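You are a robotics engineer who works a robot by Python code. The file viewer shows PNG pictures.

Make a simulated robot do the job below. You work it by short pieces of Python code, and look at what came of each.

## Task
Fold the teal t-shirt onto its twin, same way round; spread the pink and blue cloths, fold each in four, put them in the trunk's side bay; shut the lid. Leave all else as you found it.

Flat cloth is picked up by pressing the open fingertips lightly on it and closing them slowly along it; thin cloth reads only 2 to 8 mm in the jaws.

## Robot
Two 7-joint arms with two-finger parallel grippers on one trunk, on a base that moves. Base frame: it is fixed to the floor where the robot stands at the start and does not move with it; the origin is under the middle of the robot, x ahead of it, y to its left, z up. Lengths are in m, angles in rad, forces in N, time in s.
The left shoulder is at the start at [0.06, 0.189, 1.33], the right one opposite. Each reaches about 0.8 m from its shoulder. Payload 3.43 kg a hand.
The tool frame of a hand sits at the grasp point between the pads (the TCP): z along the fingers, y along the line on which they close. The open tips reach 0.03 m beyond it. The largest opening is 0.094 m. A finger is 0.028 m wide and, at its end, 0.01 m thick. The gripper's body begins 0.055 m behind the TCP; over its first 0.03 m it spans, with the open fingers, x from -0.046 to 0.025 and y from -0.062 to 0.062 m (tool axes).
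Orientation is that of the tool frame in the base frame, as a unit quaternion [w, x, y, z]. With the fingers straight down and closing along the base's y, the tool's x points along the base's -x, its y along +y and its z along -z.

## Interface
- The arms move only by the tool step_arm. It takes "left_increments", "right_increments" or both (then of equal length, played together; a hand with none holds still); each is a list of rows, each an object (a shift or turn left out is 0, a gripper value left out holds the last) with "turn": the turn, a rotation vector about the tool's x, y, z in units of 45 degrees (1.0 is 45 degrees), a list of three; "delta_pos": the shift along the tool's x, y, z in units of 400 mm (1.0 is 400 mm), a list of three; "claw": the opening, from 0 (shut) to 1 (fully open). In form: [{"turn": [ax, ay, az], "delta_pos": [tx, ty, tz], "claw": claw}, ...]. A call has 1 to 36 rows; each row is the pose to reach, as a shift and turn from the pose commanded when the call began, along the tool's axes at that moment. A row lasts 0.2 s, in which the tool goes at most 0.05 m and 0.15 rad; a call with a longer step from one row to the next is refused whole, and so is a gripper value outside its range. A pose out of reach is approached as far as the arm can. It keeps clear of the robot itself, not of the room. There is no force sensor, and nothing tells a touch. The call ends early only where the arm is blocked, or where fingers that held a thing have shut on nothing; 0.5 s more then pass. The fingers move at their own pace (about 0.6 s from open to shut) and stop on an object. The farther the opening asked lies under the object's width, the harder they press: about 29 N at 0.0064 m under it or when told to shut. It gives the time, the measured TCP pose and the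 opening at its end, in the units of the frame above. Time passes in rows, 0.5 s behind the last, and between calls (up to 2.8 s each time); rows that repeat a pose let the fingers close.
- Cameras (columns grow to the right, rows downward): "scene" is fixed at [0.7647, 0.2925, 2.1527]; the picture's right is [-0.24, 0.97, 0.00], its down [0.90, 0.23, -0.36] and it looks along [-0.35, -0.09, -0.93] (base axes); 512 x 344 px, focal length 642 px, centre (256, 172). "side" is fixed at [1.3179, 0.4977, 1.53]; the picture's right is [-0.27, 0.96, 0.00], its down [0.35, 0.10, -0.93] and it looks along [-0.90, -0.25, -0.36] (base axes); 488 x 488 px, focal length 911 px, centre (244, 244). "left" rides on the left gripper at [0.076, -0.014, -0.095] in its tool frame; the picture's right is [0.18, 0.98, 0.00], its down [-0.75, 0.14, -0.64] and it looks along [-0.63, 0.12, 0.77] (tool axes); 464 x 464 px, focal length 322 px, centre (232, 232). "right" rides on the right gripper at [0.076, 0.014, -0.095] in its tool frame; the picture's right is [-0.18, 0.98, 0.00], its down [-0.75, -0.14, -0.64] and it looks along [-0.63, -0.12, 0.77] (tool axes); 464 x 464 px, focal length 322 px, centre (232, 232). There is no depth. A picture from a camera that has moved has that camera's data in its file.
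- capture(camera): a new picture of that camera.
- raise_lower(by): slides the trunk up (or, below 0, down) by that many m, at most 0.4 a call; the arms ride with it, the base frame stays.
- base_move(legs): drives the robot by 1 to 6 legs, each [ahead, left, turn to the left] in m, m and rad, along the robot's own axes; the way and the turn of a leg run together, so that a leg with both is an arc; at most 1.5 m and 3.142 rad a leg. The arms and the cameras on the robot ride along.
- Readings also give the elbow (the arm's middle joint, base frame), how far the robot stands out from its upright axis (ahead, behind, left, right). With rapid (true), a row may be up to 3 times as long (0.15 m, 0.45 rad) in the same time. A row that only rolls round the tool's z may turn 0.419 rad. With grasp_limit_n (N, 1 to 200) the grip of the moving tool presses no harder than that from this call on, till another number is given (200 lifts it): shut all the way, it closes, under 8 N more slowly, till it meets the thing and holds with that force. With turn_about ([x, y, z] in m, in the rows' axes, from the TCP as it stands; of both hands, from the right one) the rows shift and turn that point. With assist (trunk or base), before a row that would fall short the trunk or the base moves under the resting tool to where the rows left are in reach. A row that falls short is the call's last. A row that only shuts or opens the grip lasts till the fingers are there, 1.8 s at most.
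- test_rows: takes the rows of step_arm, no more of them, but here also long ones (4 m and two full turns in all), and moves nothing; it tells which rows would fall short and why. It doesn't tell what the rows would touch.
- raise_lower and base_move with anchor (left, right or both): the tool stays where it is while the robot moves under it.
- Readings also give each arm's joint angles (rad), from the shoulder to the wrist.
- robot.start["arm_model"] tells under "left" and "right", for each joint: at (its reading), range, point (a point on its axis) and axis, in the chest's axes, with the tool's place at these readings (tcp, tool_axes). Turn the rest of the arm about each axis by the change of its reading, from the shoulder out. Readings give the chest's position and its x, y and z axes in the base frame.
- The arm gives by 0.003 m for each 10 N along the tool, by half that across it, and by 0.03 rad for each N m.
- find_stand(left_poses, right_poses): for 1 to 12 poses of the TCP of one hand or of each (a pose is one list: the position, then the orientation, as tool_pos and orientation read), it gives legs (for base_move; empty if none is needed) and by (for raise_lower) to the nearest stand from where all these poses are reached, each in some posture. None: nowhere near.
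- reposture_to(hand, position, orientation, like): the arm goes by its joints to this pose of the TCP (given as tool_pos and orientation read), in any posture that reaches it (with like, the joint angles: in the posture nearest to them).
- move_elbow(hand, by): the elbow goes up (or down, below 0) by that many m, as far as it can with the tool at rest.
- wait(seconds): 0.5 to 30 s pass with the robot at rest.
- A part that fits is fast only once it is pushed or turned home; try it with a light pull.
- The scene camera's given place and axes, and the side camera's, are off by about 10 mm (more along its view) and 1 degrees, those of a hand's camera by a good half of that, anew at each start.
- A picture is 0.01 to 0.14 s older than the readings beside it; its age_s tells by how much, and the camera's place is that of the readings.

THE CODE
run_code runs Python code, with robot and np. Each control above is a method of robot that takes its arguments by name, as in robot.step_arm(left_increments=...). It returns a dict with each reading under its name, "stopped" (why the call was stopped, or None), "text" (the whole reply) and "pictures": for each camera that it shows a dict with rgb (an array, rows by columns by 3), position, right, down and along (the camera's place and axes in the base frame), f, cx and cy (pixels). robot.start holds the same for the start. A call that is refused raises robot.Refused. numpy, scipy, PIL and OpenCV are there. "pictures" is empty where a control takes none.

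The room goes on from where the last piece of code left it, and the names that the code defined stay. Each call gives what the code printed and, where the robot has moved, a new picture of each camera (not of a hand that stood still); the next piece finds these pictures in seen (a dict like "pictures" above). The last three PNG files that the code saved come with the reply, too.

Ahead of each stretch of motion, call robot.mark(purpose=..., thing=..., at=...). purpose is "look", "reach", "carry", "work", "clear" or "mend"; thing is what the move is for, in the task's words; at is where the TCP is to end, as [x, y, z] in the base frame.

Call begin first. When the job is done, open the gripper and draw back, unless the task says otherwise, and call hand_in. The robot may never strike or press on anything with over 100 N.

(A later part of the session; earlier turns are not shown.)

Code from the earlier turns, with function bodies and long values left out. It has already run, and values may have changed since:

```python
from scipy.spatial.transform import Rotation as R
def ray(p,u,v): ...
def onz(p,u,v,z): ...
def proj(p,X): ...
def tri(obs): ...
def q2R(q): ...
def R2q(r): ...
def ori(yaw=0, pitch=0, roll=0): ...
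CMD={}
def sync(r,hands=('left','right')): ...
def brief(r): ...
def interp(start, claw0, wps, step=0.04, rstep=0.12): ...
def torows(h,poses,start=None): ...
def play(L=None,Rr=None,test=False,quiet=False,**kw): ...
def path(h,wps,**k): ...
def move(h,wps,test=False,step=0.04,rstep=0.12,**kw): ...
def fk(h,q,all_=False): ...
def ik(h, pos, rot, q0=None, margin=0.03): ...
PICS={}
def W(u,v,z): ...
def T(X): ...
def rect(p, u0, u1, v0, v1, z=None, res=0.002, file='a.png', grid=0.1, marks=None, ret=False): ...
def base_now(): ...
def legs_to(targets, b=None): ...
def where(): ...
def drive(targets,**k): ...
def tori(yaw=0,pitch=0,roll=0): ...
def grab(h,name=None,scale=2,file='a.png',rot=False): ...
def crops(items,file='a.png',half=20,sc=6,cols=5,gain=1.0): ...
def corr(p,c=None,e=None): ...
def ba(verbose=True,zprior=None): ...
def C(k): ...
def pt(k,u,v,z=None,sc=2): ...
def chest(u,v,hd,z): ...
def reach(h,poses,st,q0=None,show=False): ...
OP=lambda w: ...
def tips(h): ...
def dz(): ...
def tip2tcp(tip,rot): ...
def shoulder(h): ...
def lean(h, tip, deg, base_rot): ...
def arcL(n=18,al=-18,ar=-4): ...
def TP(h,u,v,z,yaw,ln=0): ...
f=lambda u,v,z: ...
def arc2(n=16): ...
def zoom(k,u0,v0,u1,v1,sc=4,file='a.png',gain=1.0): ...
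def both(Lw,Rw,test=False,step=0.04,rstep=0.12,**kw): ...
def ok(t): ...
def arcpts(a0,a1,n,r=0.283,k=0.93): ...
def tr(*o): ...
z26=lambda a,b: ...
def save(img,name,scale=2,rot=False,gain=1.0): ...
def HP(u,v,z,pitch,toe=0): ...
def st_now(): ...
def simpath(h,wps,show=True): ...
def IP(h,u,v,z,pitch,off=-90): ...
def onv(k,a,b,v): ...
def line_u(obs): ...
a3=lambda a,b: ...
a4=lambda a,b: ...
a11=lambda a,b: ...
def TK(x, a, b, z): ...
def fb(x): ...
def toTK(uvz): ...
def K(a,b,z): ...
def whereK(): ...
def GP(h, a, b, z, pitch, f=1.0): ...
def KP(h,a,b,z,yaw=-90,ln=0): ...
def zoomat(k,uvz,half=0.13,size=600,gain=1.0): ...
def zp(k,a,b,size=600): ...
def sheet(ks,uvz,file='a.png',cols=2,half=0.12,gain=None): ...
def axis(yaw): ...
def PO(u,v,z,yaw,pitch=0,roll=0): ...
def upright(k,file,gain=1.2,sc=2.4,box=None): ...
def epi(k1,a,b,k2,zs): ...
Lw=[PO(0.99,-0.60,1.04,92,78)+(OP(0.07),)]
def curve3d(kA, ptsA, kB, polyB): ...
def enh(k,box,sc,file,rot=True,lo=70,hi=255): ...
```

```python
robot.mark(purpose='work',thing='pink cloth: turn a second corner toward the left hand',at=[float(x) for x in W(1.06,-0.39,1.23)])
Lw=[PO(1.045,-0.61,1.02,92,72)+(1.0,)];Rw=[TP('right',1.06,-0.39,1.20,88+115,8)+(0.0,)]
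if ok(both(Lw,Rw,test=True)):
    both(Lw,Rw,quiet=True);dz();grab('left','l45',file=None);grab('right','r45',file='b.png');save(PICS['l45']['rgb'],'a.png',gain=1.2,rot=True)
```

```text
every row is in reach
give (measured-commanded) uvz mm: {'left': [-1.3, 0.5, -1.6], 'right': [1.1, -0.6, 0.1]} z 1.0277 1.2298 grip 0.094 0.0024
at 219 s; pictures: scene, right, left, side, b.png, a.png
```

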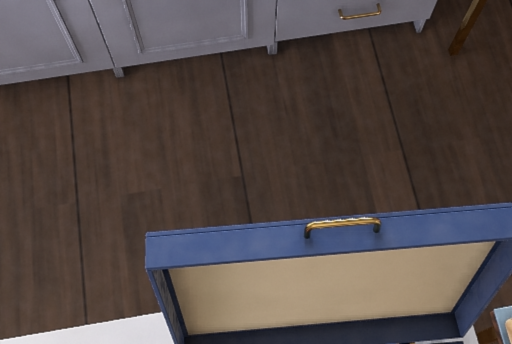

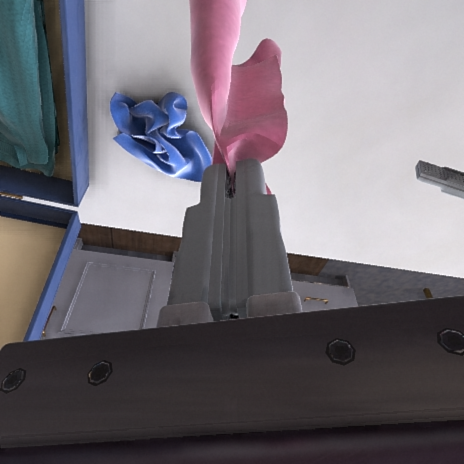

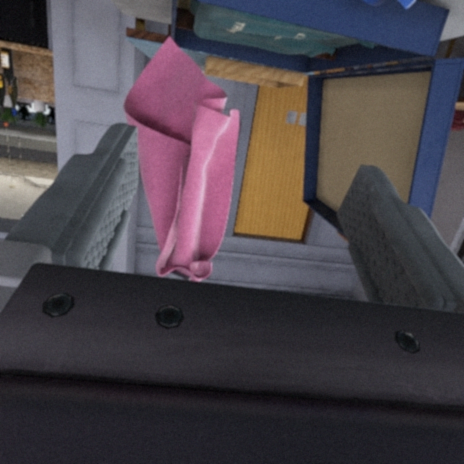

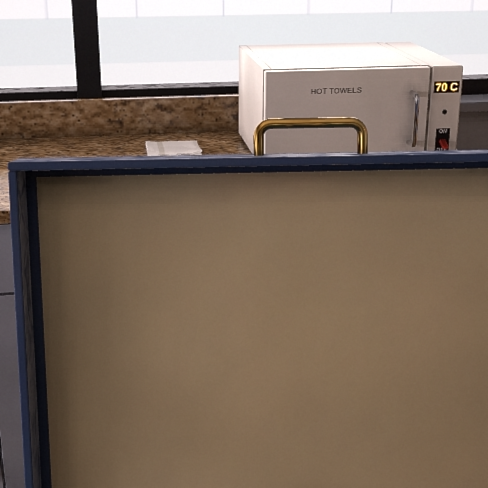

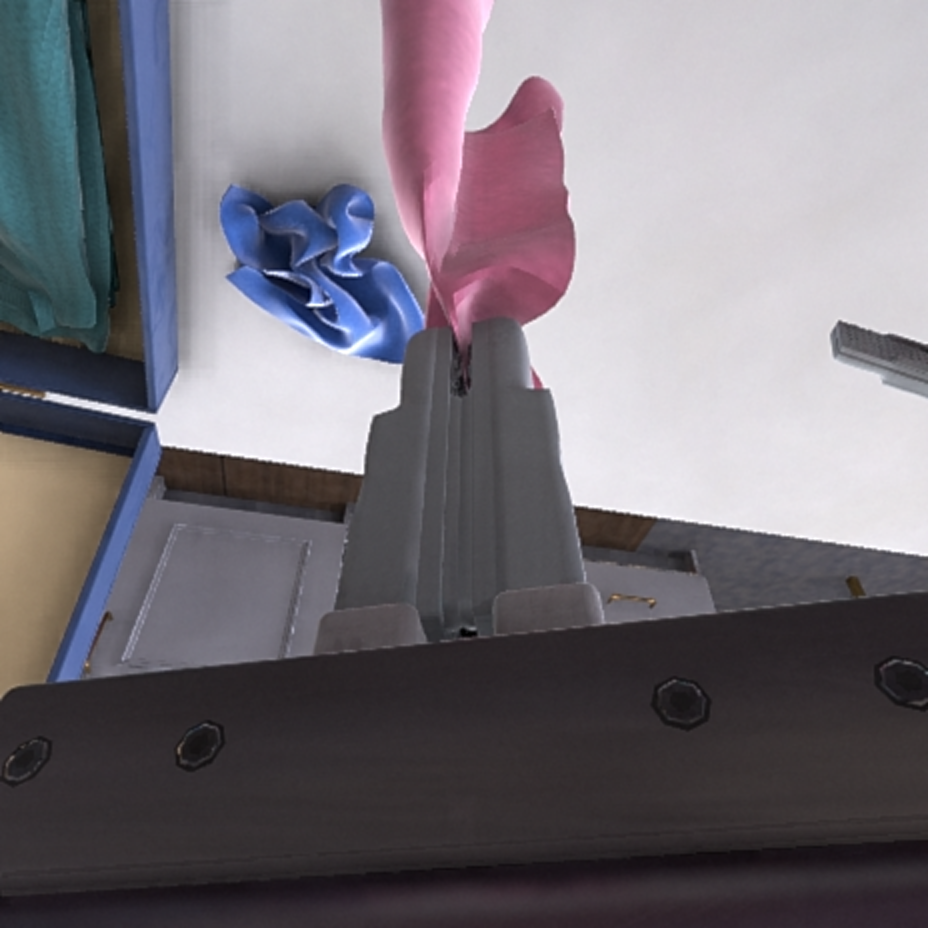

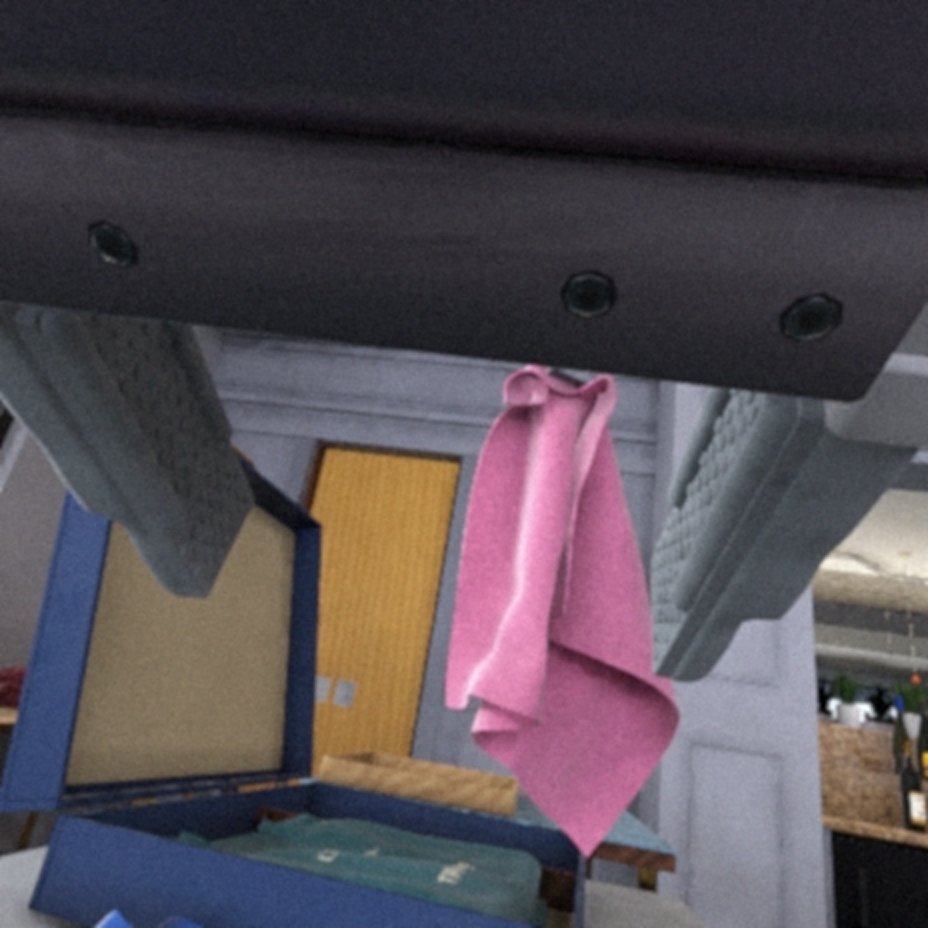

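```python
enh('left',(110,25,260,290),4.2,'a.png',lo=50,hi=240)
enh('right',(170,0,310,220),4.5,'b.png',rot=False,lo=60,hi=230)
U2=lambda a,b:((928-a)/2,(928-b)/2)
for n,(a,b) in dict(A=(447,707),B=(470,697),Cc=(540,722),D=(472,738),E=(680,713),bottom=(587,857),F=(552,640)).items():
    print(n,[tr(('l45',*U2(a,b)),('r45',c/2,d/2)) for c,d in[(552,108),(535,76)]])
```

```text
A [(array([ 1.0429, -0.4328,  0.9927]), array([0.0114, 0.0114])), (array([ 1.0476, -0.4223,  0.9917]), array([0.0173, 0.0173]))]
B [(array([ 1.049 , -0.4306,  1.0001]), array([0.0077, 0.0077])), (array([ 1.0537, -0.4202,  0.9993]), array([0.0133, 0.0133]))]
Cc [(array([ 1.0665, -0.4291,  0.9999]), array([0.0092, 0.0092])), (array([ 1.0716, -0.4185,  0.9986]), array([0.0042, 0.0042]))]
D [(array([ 1.0488, -0.4329,  0.9841]), array([0.0032, 0.0032])), (array([ 1.0537, -0.4219,  0.9826]), array([0.009, 0.009]))]
E [(array([ 1.101 , -0.4306,  1.0206]), array([0.0368, 0.0368])), (array([ 1.1066, -0.4204,  1.0197]), array([0.0332, 0.0332]))]
bottom [(array([ 1.0733, -0.4401,  0.9567]), array([0.0284, 0.0284])), (array([ 1.0792, -0.4278,  0.9532]), array([0.0235, 0.0235]))]
F [(array([ 1.0726, -0.4221,  1.0372]), array([0.0042, 0.0042])), (array([ 1.0772, -0.4125,  1.0372]), array([0.0004, 0.0004]))]
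at 221 s; pictures: a.png, b.png
```

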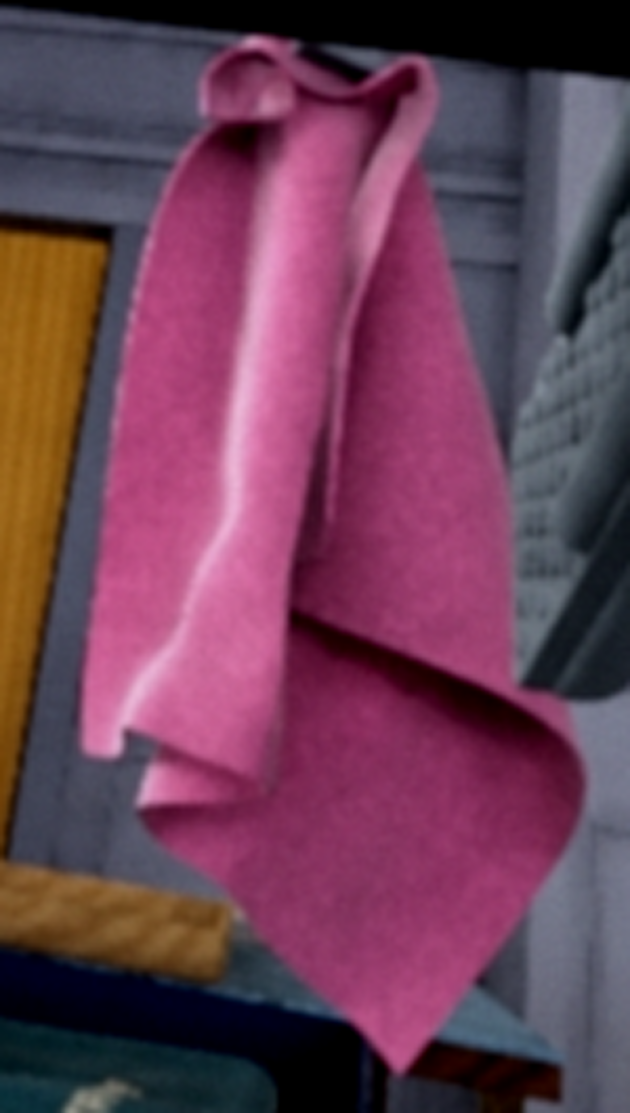

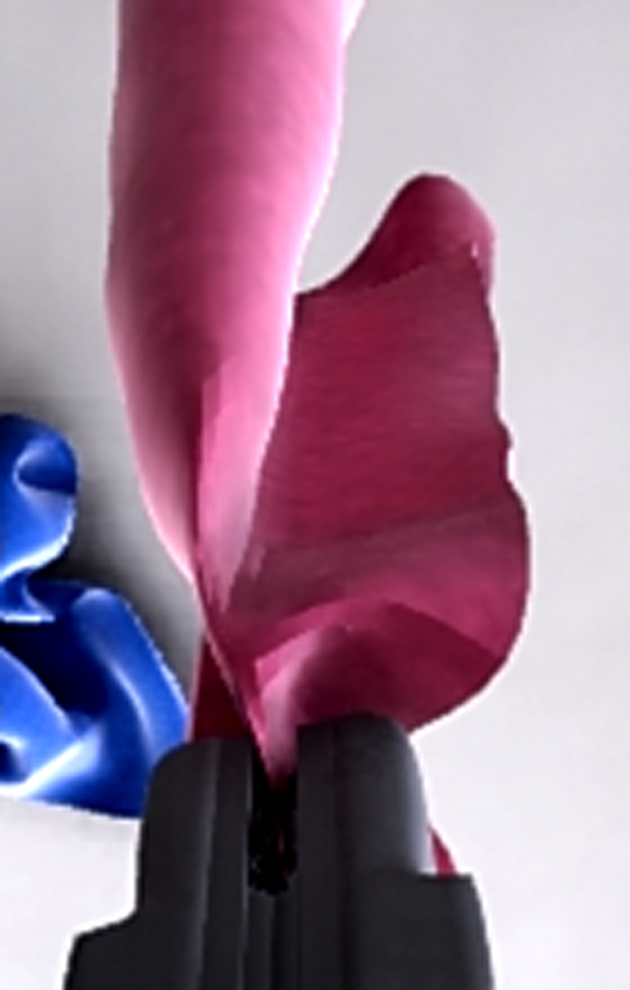

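```python
Rw=[TP('right',1.06,-0.39,1.20,283,8)+(0.0,)];Lw=[PO(1.05,-0.58,1.025,92,76)+(1.0,)]
if ok(both(Lw,Rw,test=True)):
    both(Lw,Rw);grab('left','l46',file=None);grab('right','r46',file='b.png');save(PICS['l46']['rgb'],'a.png',gain=1.2,rot=True)
```

```text
every row is in reach
t 224.0 stopped None base [1.5342, 0.1365, -2.724] chest z 1.2601
  left [1.2069, -0.1272, 1.0314] [-0.325, 0.671, -0.416, -0.52] grip 0.094 q [0.344, 0.972, 0.396, 1.658, -1.901, -1.358, 0.113] cmd [ 1.2081 -0.1268  1.0323]
  right [1.1315, 0.0792, 1.2302] [-0.033, 0.447, 0.892, -0.063] grip 0.0024 q [-0.243, -0.042, 0.321, 1.908, -0.005, 0.81, -1.552] cmd [1.1302 0.0794 1.2297]
at 224 s; pictures: scene, right, left, side, b.png, a.png
```

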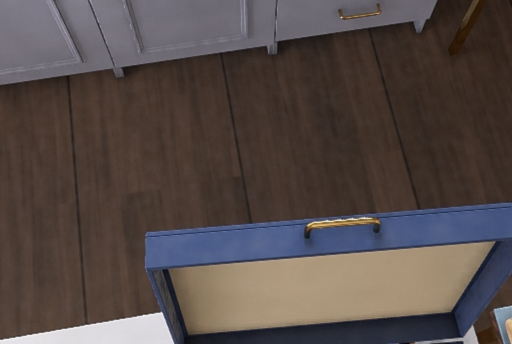

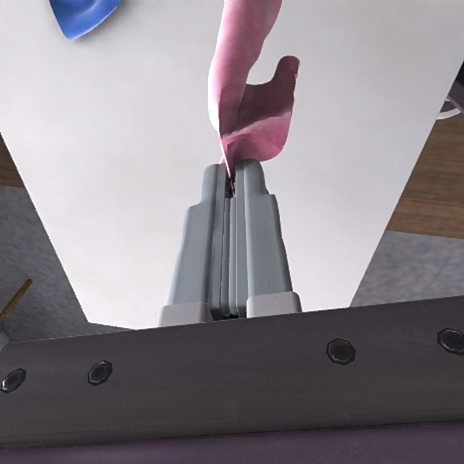

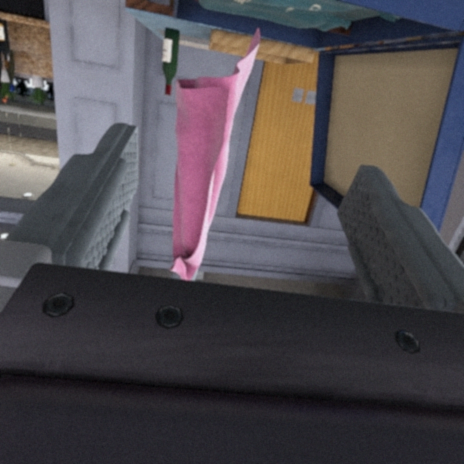

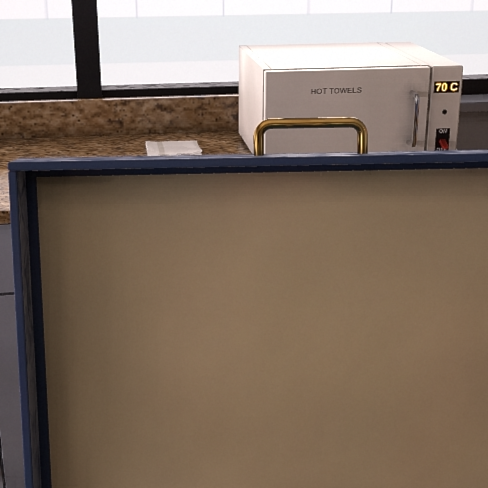

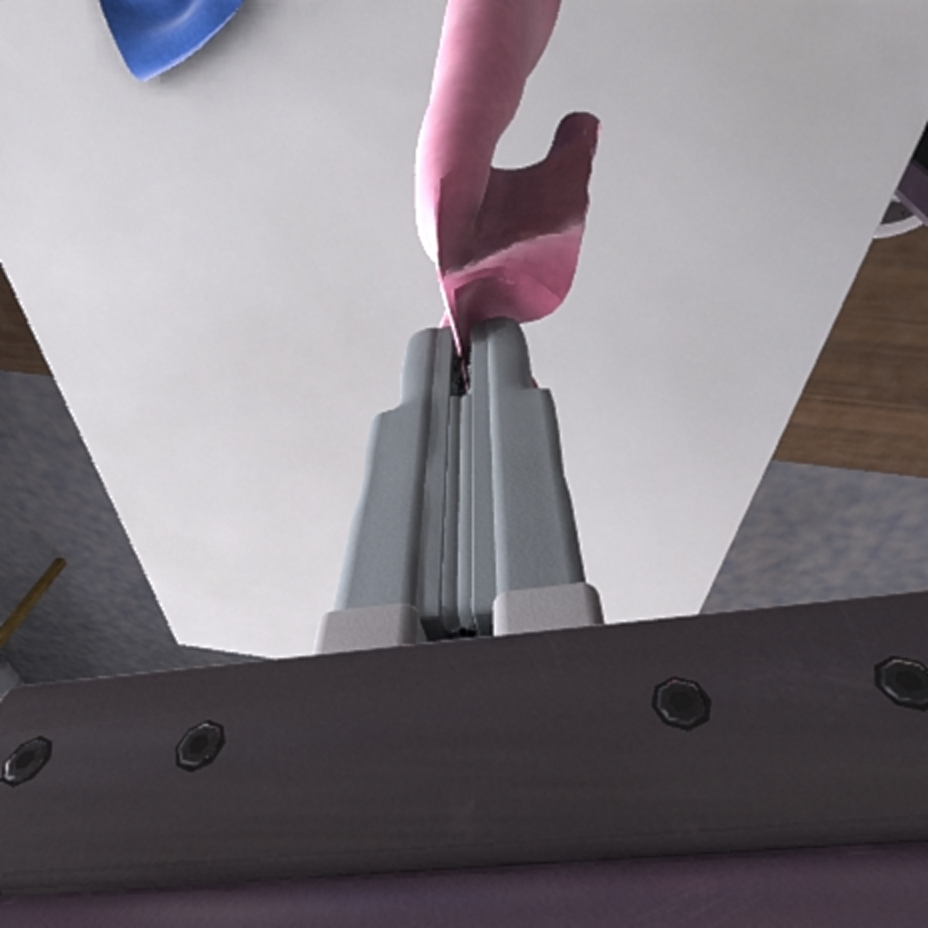

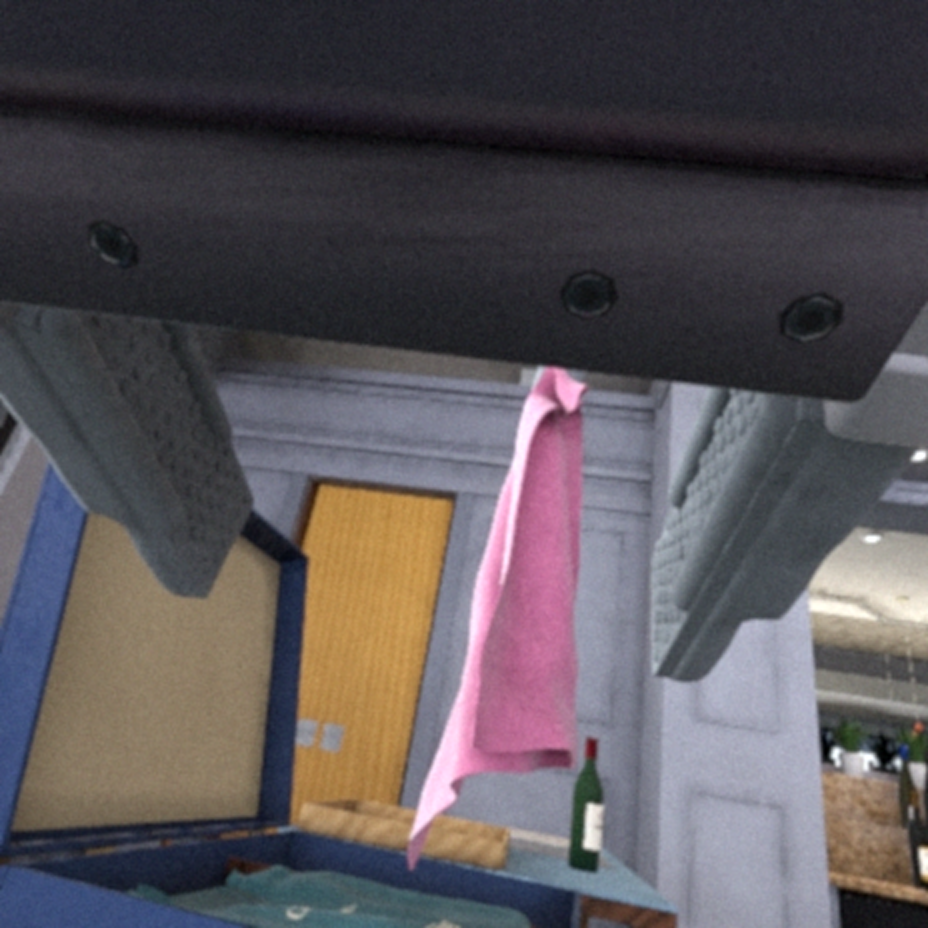

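```python
def rotcam(k,deg,about):
    c=dict(C(k));Rz=R.from_euler('z',deg,degrees=True);a=np.array(about)
    c['position']=a+Rz.apply(c['position']-a)
    for n in('right','down','along'): c[n]=Rz.apply(c[n])
    return c
tipR=W(*np.mean(tips('right'),0));c45=rotcam('l45',80,tipR)
for n,p45,p46 in[('A',(447,707),(476,748)),('bottom',(587,857),(412,869)),('roll',(540,722),(572,765))]:
    X,e=tri([(c45,*U2(*p45)),(C('l46'),*U2(*p46))]);print(n,T(X).round(3),e)
enh('left',(160,20,280,290),4.2,'a.png',lo=90,hi=255)
```

```text
A [ 1.055 -0.424  0.997] [0. 0.]
bottom [ 1.026 -0.334  0.938] [0.0011 0.0011]
roll [ 1.098 -0.382  0.998] [0.0011 0.0011]
at 226 s; pictures: a.png
```

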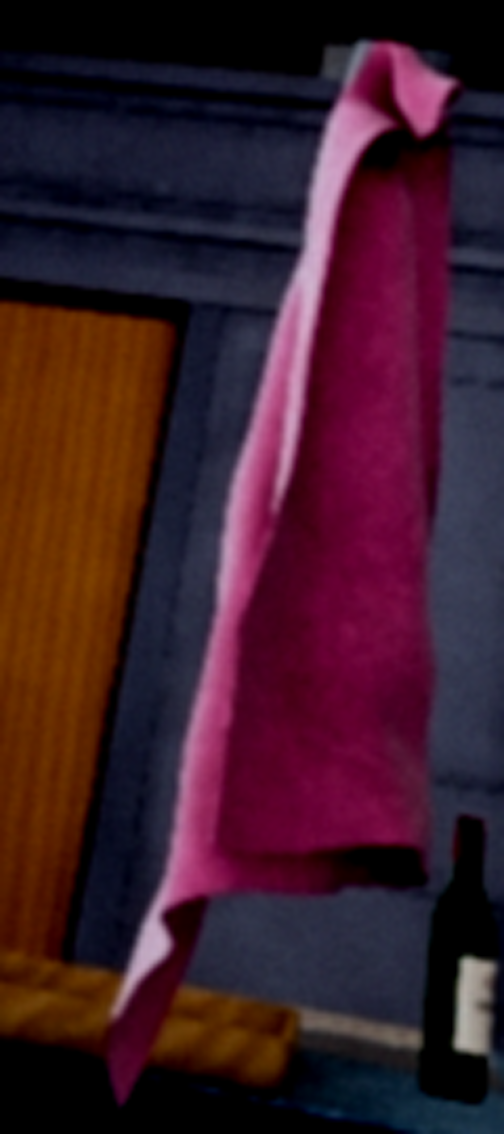

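```python
Rw=[TP('right',1.06,-0.39,1.20,338,8)+(0.0,)];Lw=[PO(1.084,-0.47,1.013,90,84)+(OP(0.04),)]
if ok(both(Lw,Rw,test=True)):
    both(Lw,Rw);grab('left','l47',file=None);grab('right','r47',file='b.png');save(PICS['l47']['rgb'],'a.png',gain=1.2,rot=True)
```

```text
every row is in reach
t 227.7 stopped None base [1.5342, 0.1365, -2.724] chest z 1.2602
  left [1.1922, -0.014, 1.0152] [-0.364, 0.623, -0.403, -0.563] grip 0.04 q [0.056, 1.049, 0.499, 1.665, -1.613, -1.466, -0.072] cmd [ 1.1936 -0.0136  1.0161]
  right [1.1316, 0.0801, 1.2302] [-0.055, -0.014, 0.997, -0.042] grip 0.0024 q [-0.239, -0.042, 0.323, 1.906, 0.0, 0.813, -2.517] cmd [1.1302 0.0794 1.2297]
at 228 s; pictures: scene, right, left, side, b.png, a.png
```

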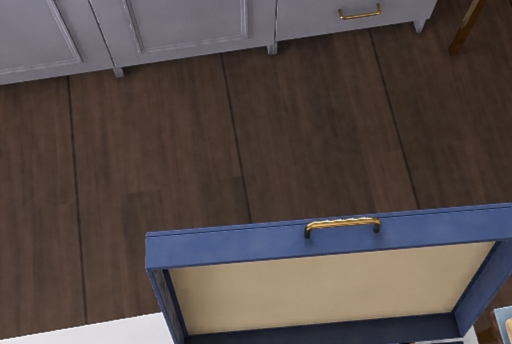

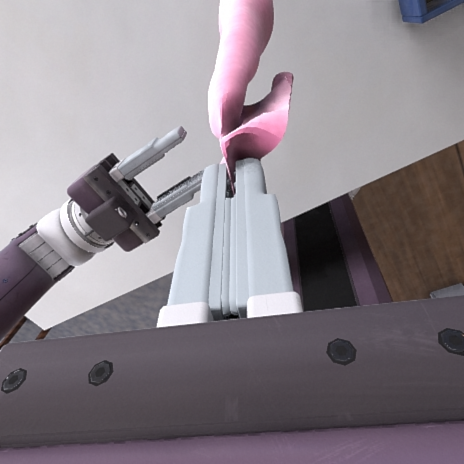

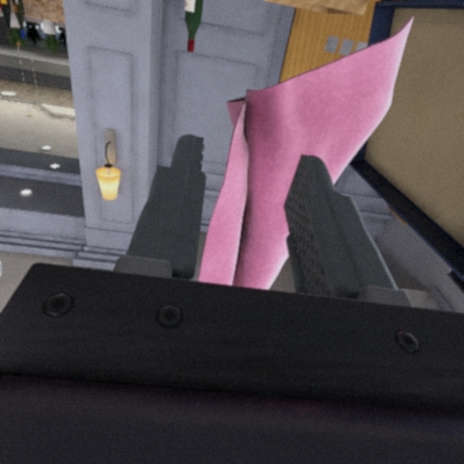

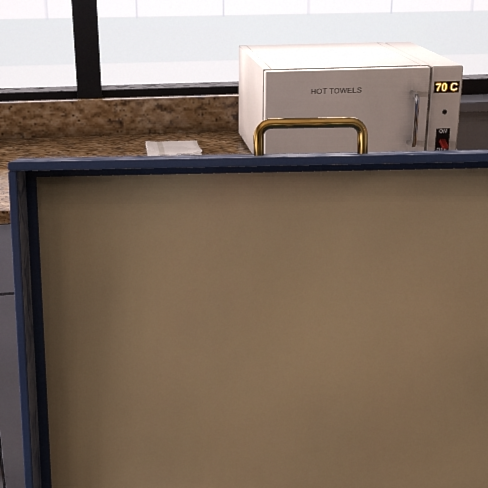

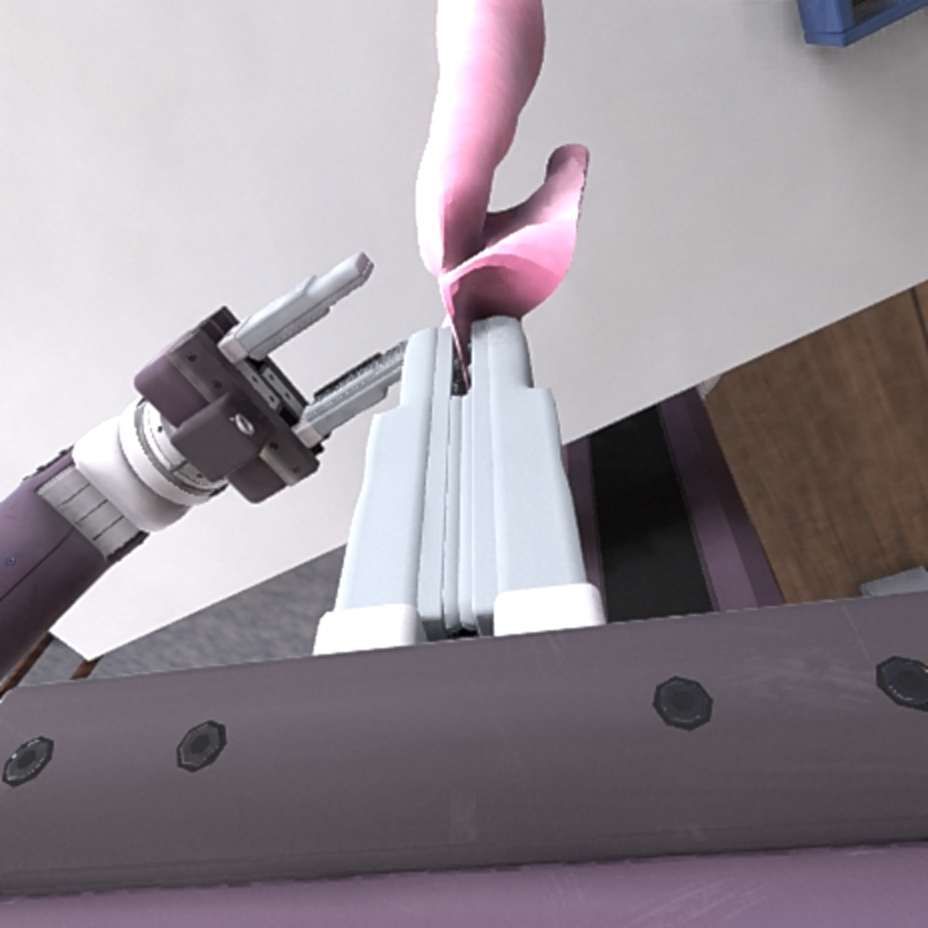

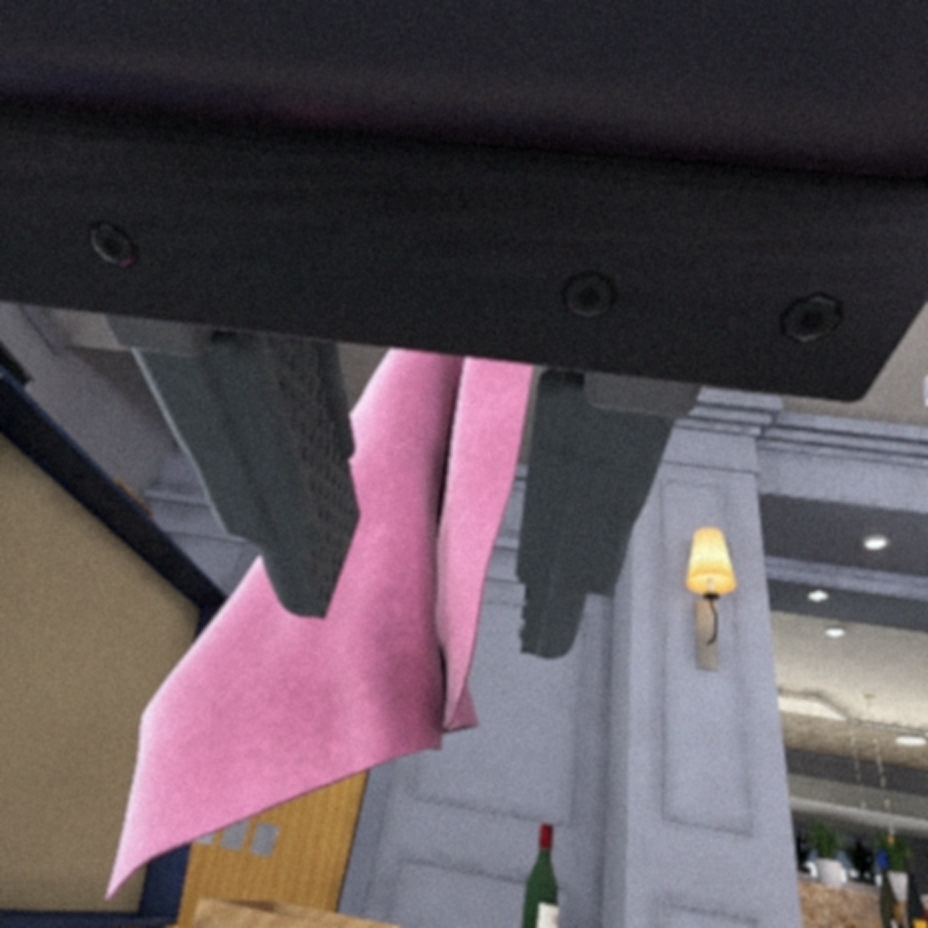

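```python
enh('left',(200,70,290,200),8,'a.png',lo=50,hi=220)
c46=rotcam('l46',55,tipR)
for p47 in[(445,725),(452,715),(466,690),(478,725)]:
    X,e=tri([(c46,*U2(476,748)),(C('l47'),*U2(*p47))]);print(p47,T(X).round(4),e)
for p47 in[(437,640),(440,560),(450,440)]: print([onv('l47',*U2(*p47),v) for v in(-0.42,-0.41)])
print(np.round(tips('left'),4))
```

```text
(445, 725) [ 1.0873 -0.416   0.9951] [0.0021 0.0021]
(452, 715) [ 1.0889 -0.4174  0.9963] [0.0007 0.0007]
(466, 690) [ 1.0921 -0.4205  0.9994] [0.0026 0.0026]
(478, 725) [ 1.0964 -0.4218  0.995 ] [0.0017 0.0017]
[array([ 1.0809, -0.42  ,  1.0148]), array([ 1.0797, -0.41  ,  1.0181])]
[array([ 1.0766, -0.42  ,  1.0402]), array([ 1.0752, -0.41  ,  1.0449])]
[array([ 1.0707, -0.42  ,  1.087 ]), array([ 1.069 , -0.41  ,  1.0943])]
[[ 1.0625 -0.4712  0.9987]
 [ 1.1025 -0.4711  0.9987]
 [ 1.0625 -0.4684  1.0256]
 [ 1.1025 -0.4683  1.0256]]
at 229 s; pictures: a.png
```

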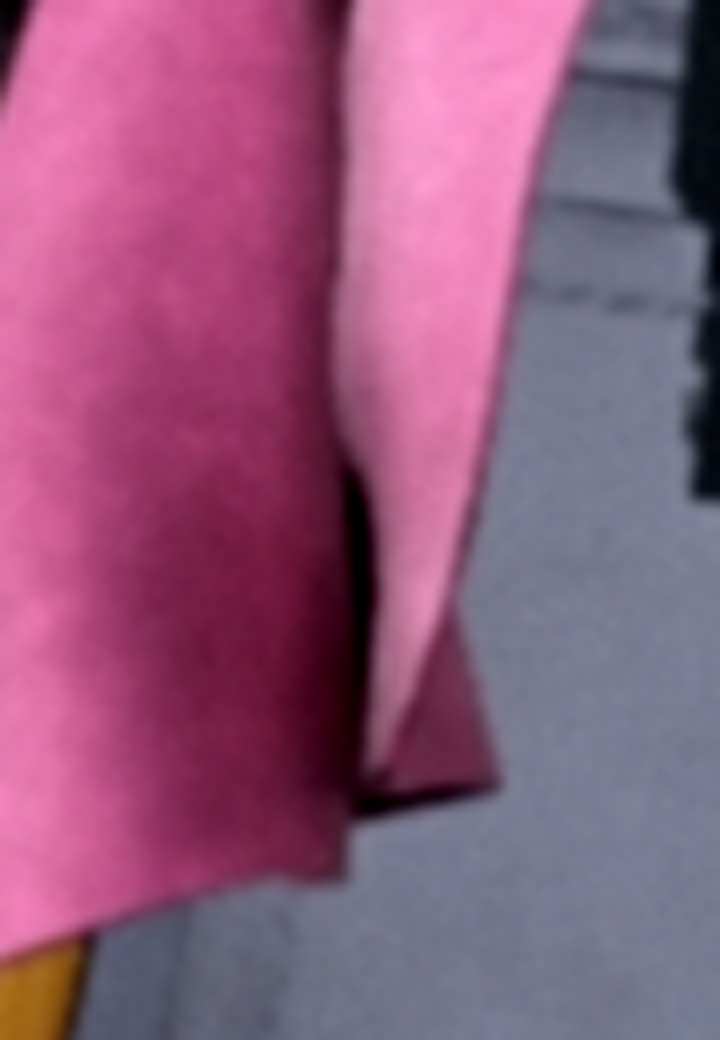

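```python
move('left',[PO(1.086,-0.398,1.011,90,84)+(OP(0.034),5)],quiet=True);grab('left','l48',file=None)
move('left',[(None,None,0.0,4),(None,None,0.0,1)],quiet=True);dz();grab('left','l49',file=None)
save(PICS['l48']['rgb'],'a.png',gain=1.2,rot=True);save(PICS['l49']['rgb'],'b.png',gain=1.2,rot=True)
```

```text
give (measured-commanded) uvz mm: {'left': [-1.3, 0.6, -0.6], 'right': [1.6, 0.6, 0.4]} z 1.0135 1.2301 grip 0.002 0.0024
at 232 s; pictures: scene, left, side, a.png, b.png
```

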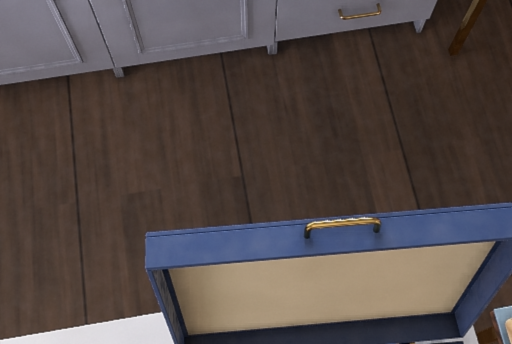

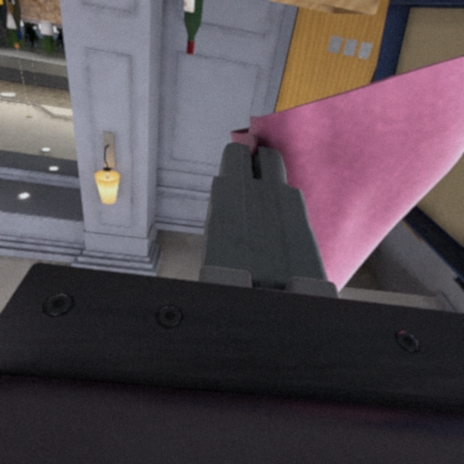

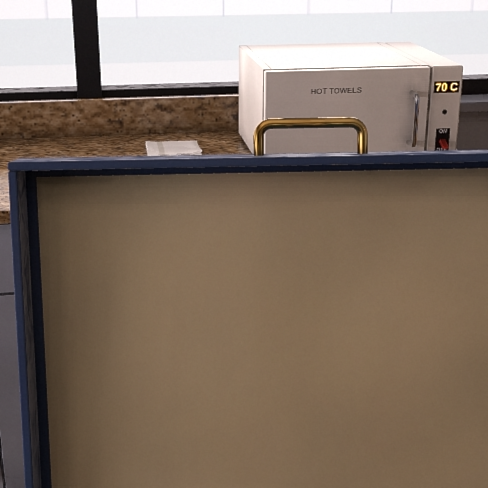

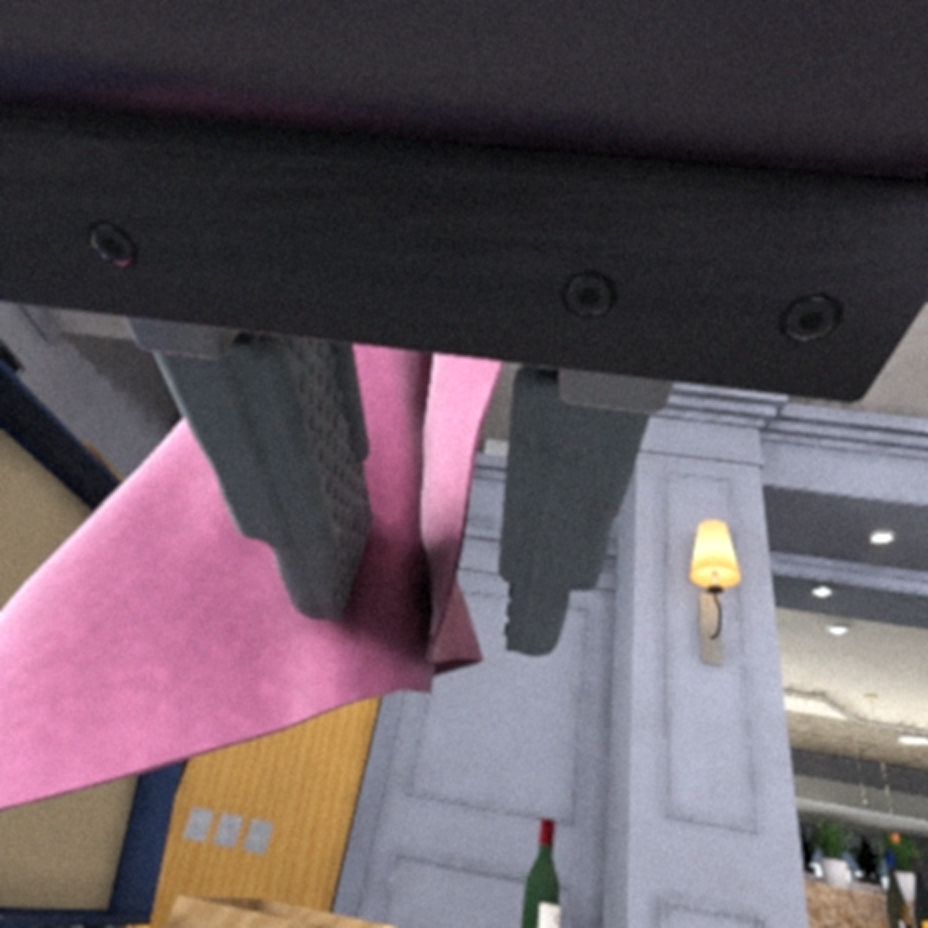

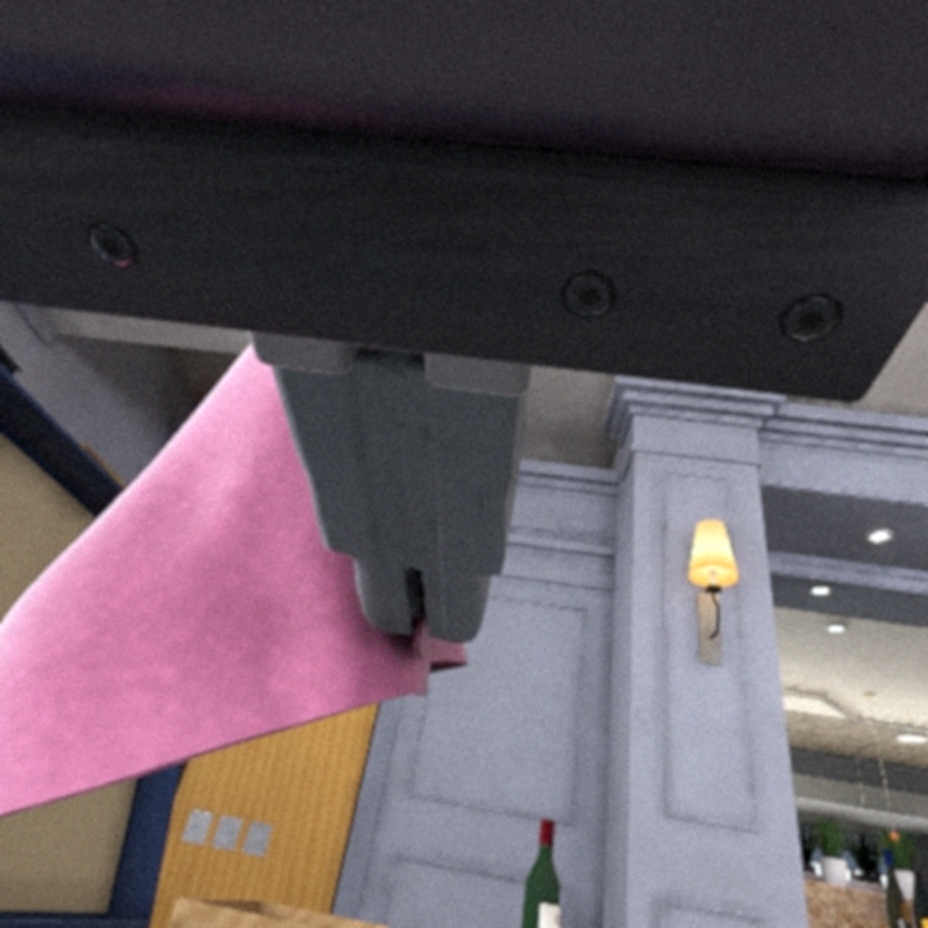

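```python
print('corner',tr(('l47',*U2(443,728)),('l48',*U2(430,660))))
robot.mark(purpose='work',thing='pink cloth: open it between the hands',at=[float(x) for x in W(1.04,-0.58,1.13)])
from scipy.spatial.transform import Slerp
def spread_path(n=16,D=0.182):
    L=[];Rr=[];r0=CMD['left'][1];r1=IP('left',1.03,-0.585,1.11,52)[1];sl=Slerp([0,1],R.concatenate([r0,r1]))
    tR0=np.array([1.061,-0.39,1.20]);tR1=np.array([1.03,-0.403,1.115]);tL0=np.mean(tips('left'),0)
    d0=tL0-tR0;D0=np.linalg.norm(d0);d0/=D0;d1=np.array([0,-1.,0])
    for i in range(1,n+1):
        t=i/n;d=np.sin((1-t)*np.pi/2)*d0+np.sin(t*np.pi/2)*d1;d/=np.linalg.norm(d)
        tR=tR0+(tR1-tR0)*t;tL=tR+d*(D0+(D-D0)*min(1,3*t));rl=sl(t)
        L.append((tip2tcp(W(*tL),rl),rl,0.0));Rr.append(TP('right',*tR,338+14*t,8-4*t)+(0.0,))
    return L,Rr
L,Rr=spread_path()
if ok(play(L,Rr,test=True)):
    play(L,Rr);grab('left','l50',file='a.png');grab('right','r50',file='b.png')
```

```text
corner (array([ 1.0827, -0.3546,  1.0051]), array([0.0005, 0.0005]))
every row is in reach
t 236.7 stopped None base [1.5342, 0.1365, -2.724] chest z 1.2606
  left [1.2016, -0.1102, 1.133] [0.331, 0.684, -0.585, -0.285] grip 0.002 q [-0.274, -0.031, 0.702, 2.321, 0.014, -0.756, -1.573] cmd [ 1.2025 -0.1098  1.1335]
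  right [1.107, 0.0545, 1.145] [-0.033, -0.137, 0.99, -0.019] grip 0.0024 q [-0.253, 0.206, 0.408, 1.785, -0.002, 0.665, -2.745] cmd [1.1064 0.054  1.1449]
at 237 s; pictures: scene, right, left, side, a.png, b.png
```

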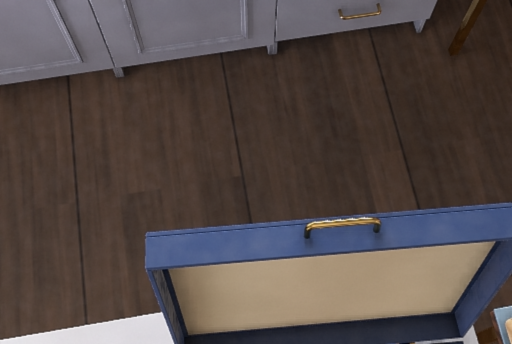

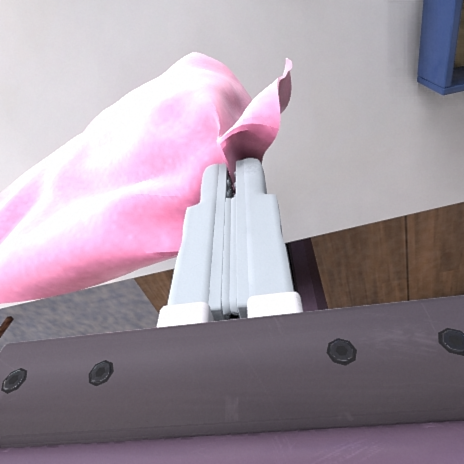

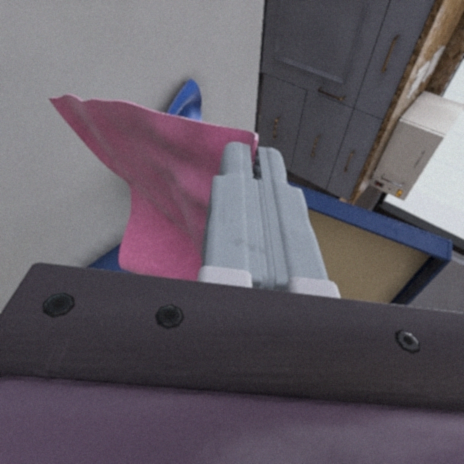

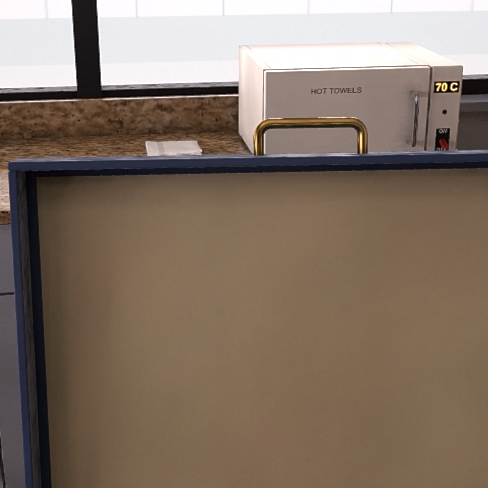

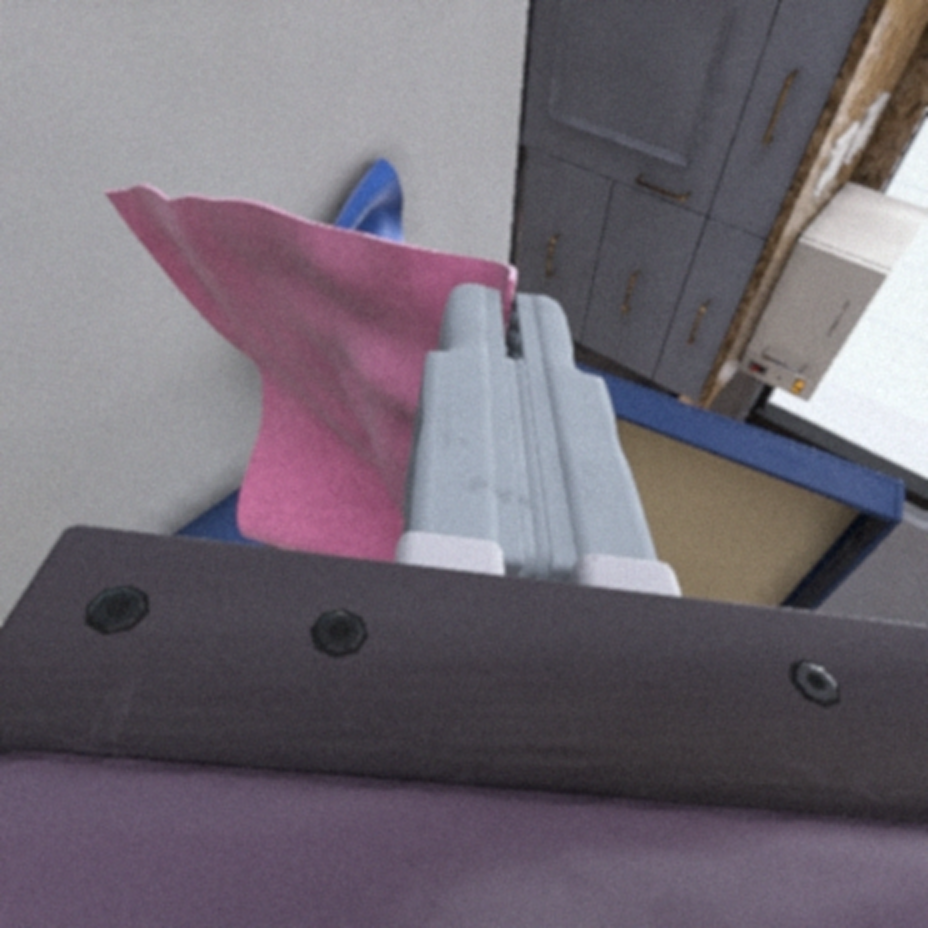

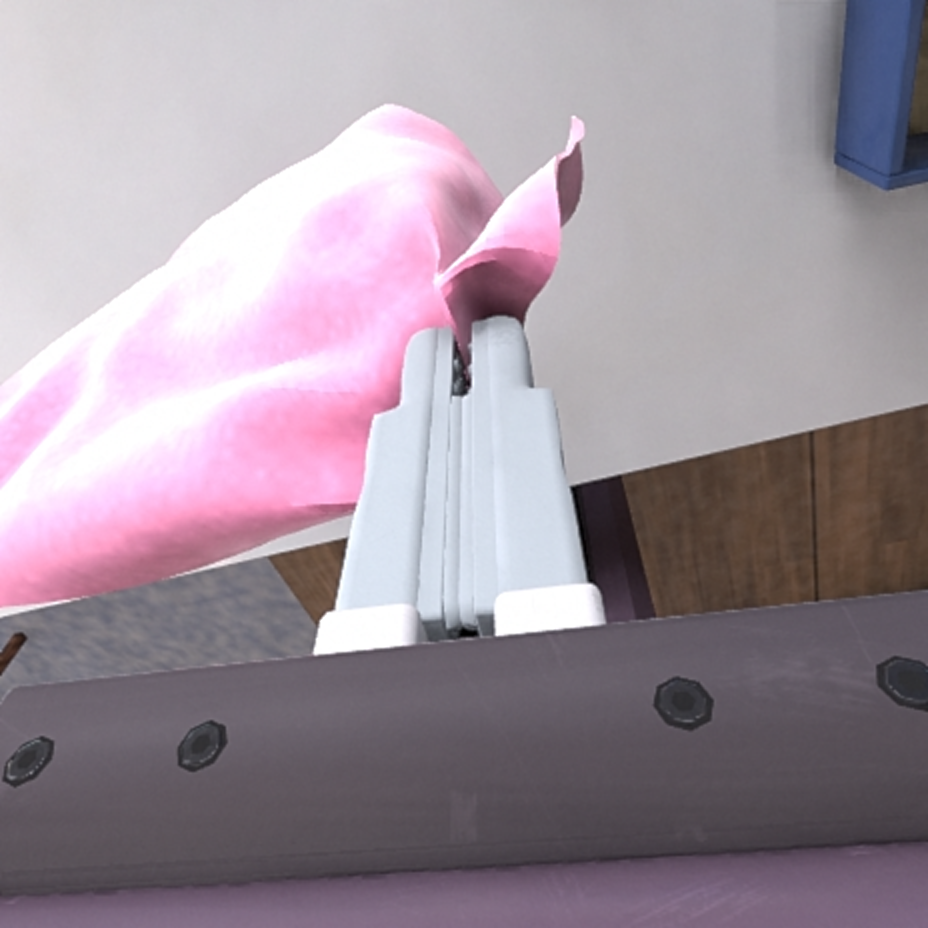

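```python
robot.mark(purpose='work',thing='pink cloth: spread it on the table',at=[float(x) for x in W(1.12,-0.77,0.83)])
drive([(1.48,-0.86,180)])
vR=np.mean(tips('right'),0)[1];vL=vR-0.186
seq=[(0.90,1.07,45,8),(0.90,1.025,42,5),(0.96,0.975,38,2),(1.04,0.90,32,0),(1.10,0.84,27,0),(1.135,0.812,24,0)]
Lw=[IP('left',u,vL,z-0.003,p)+(0.0,2) for u,z,p,l in seq];Rw=[TP('right',u,vR,z,352,l)+(0.0,2) for u,z,p,l in seq]
if ok(both(Lw,Rw,test=True)):
    both(Lw,Rw,step=0.028);grab('left','l51',file='a.png');grab('right','r51',file='b.png')
```

```text
[[-0.024  0.358  0.003]]
None
base u,v,hd [ 1.479 -0.857] -179.8 chest z 1.2606
  left uvz [ 1.0757 -0.9493  1.1327] grip 0.002
  right uvz [ 1.0559 -0.7603  1.1447] grip 0.0024
every row is in reach
t 244.3 stopped None base [1.7001, -0.1788, -2.717] chest z 1.2608
  left [1.4371, -0.4012, 0.8365] [0.154, 0.724, -0.657, -0.141] grip 0.002 q [-0.33, 0.888, 0.923, 1.696, 0.002, -0.789, -1.567] cmd [ 1.4348 -0.3997  0.8364]
  right [1.3484, -0.2326, 0.8419] [-0.001, -0.138, 0.99, 0.0] grip 0.0024 q [-0.321, 0.859, 0.78, 1.548, 0.016, -0.049, -2.691] cmd [ 1.3468 -0.2311  0.842 ]
at 245 s; pictures: scene, right, left, side, a.png, b.png
```

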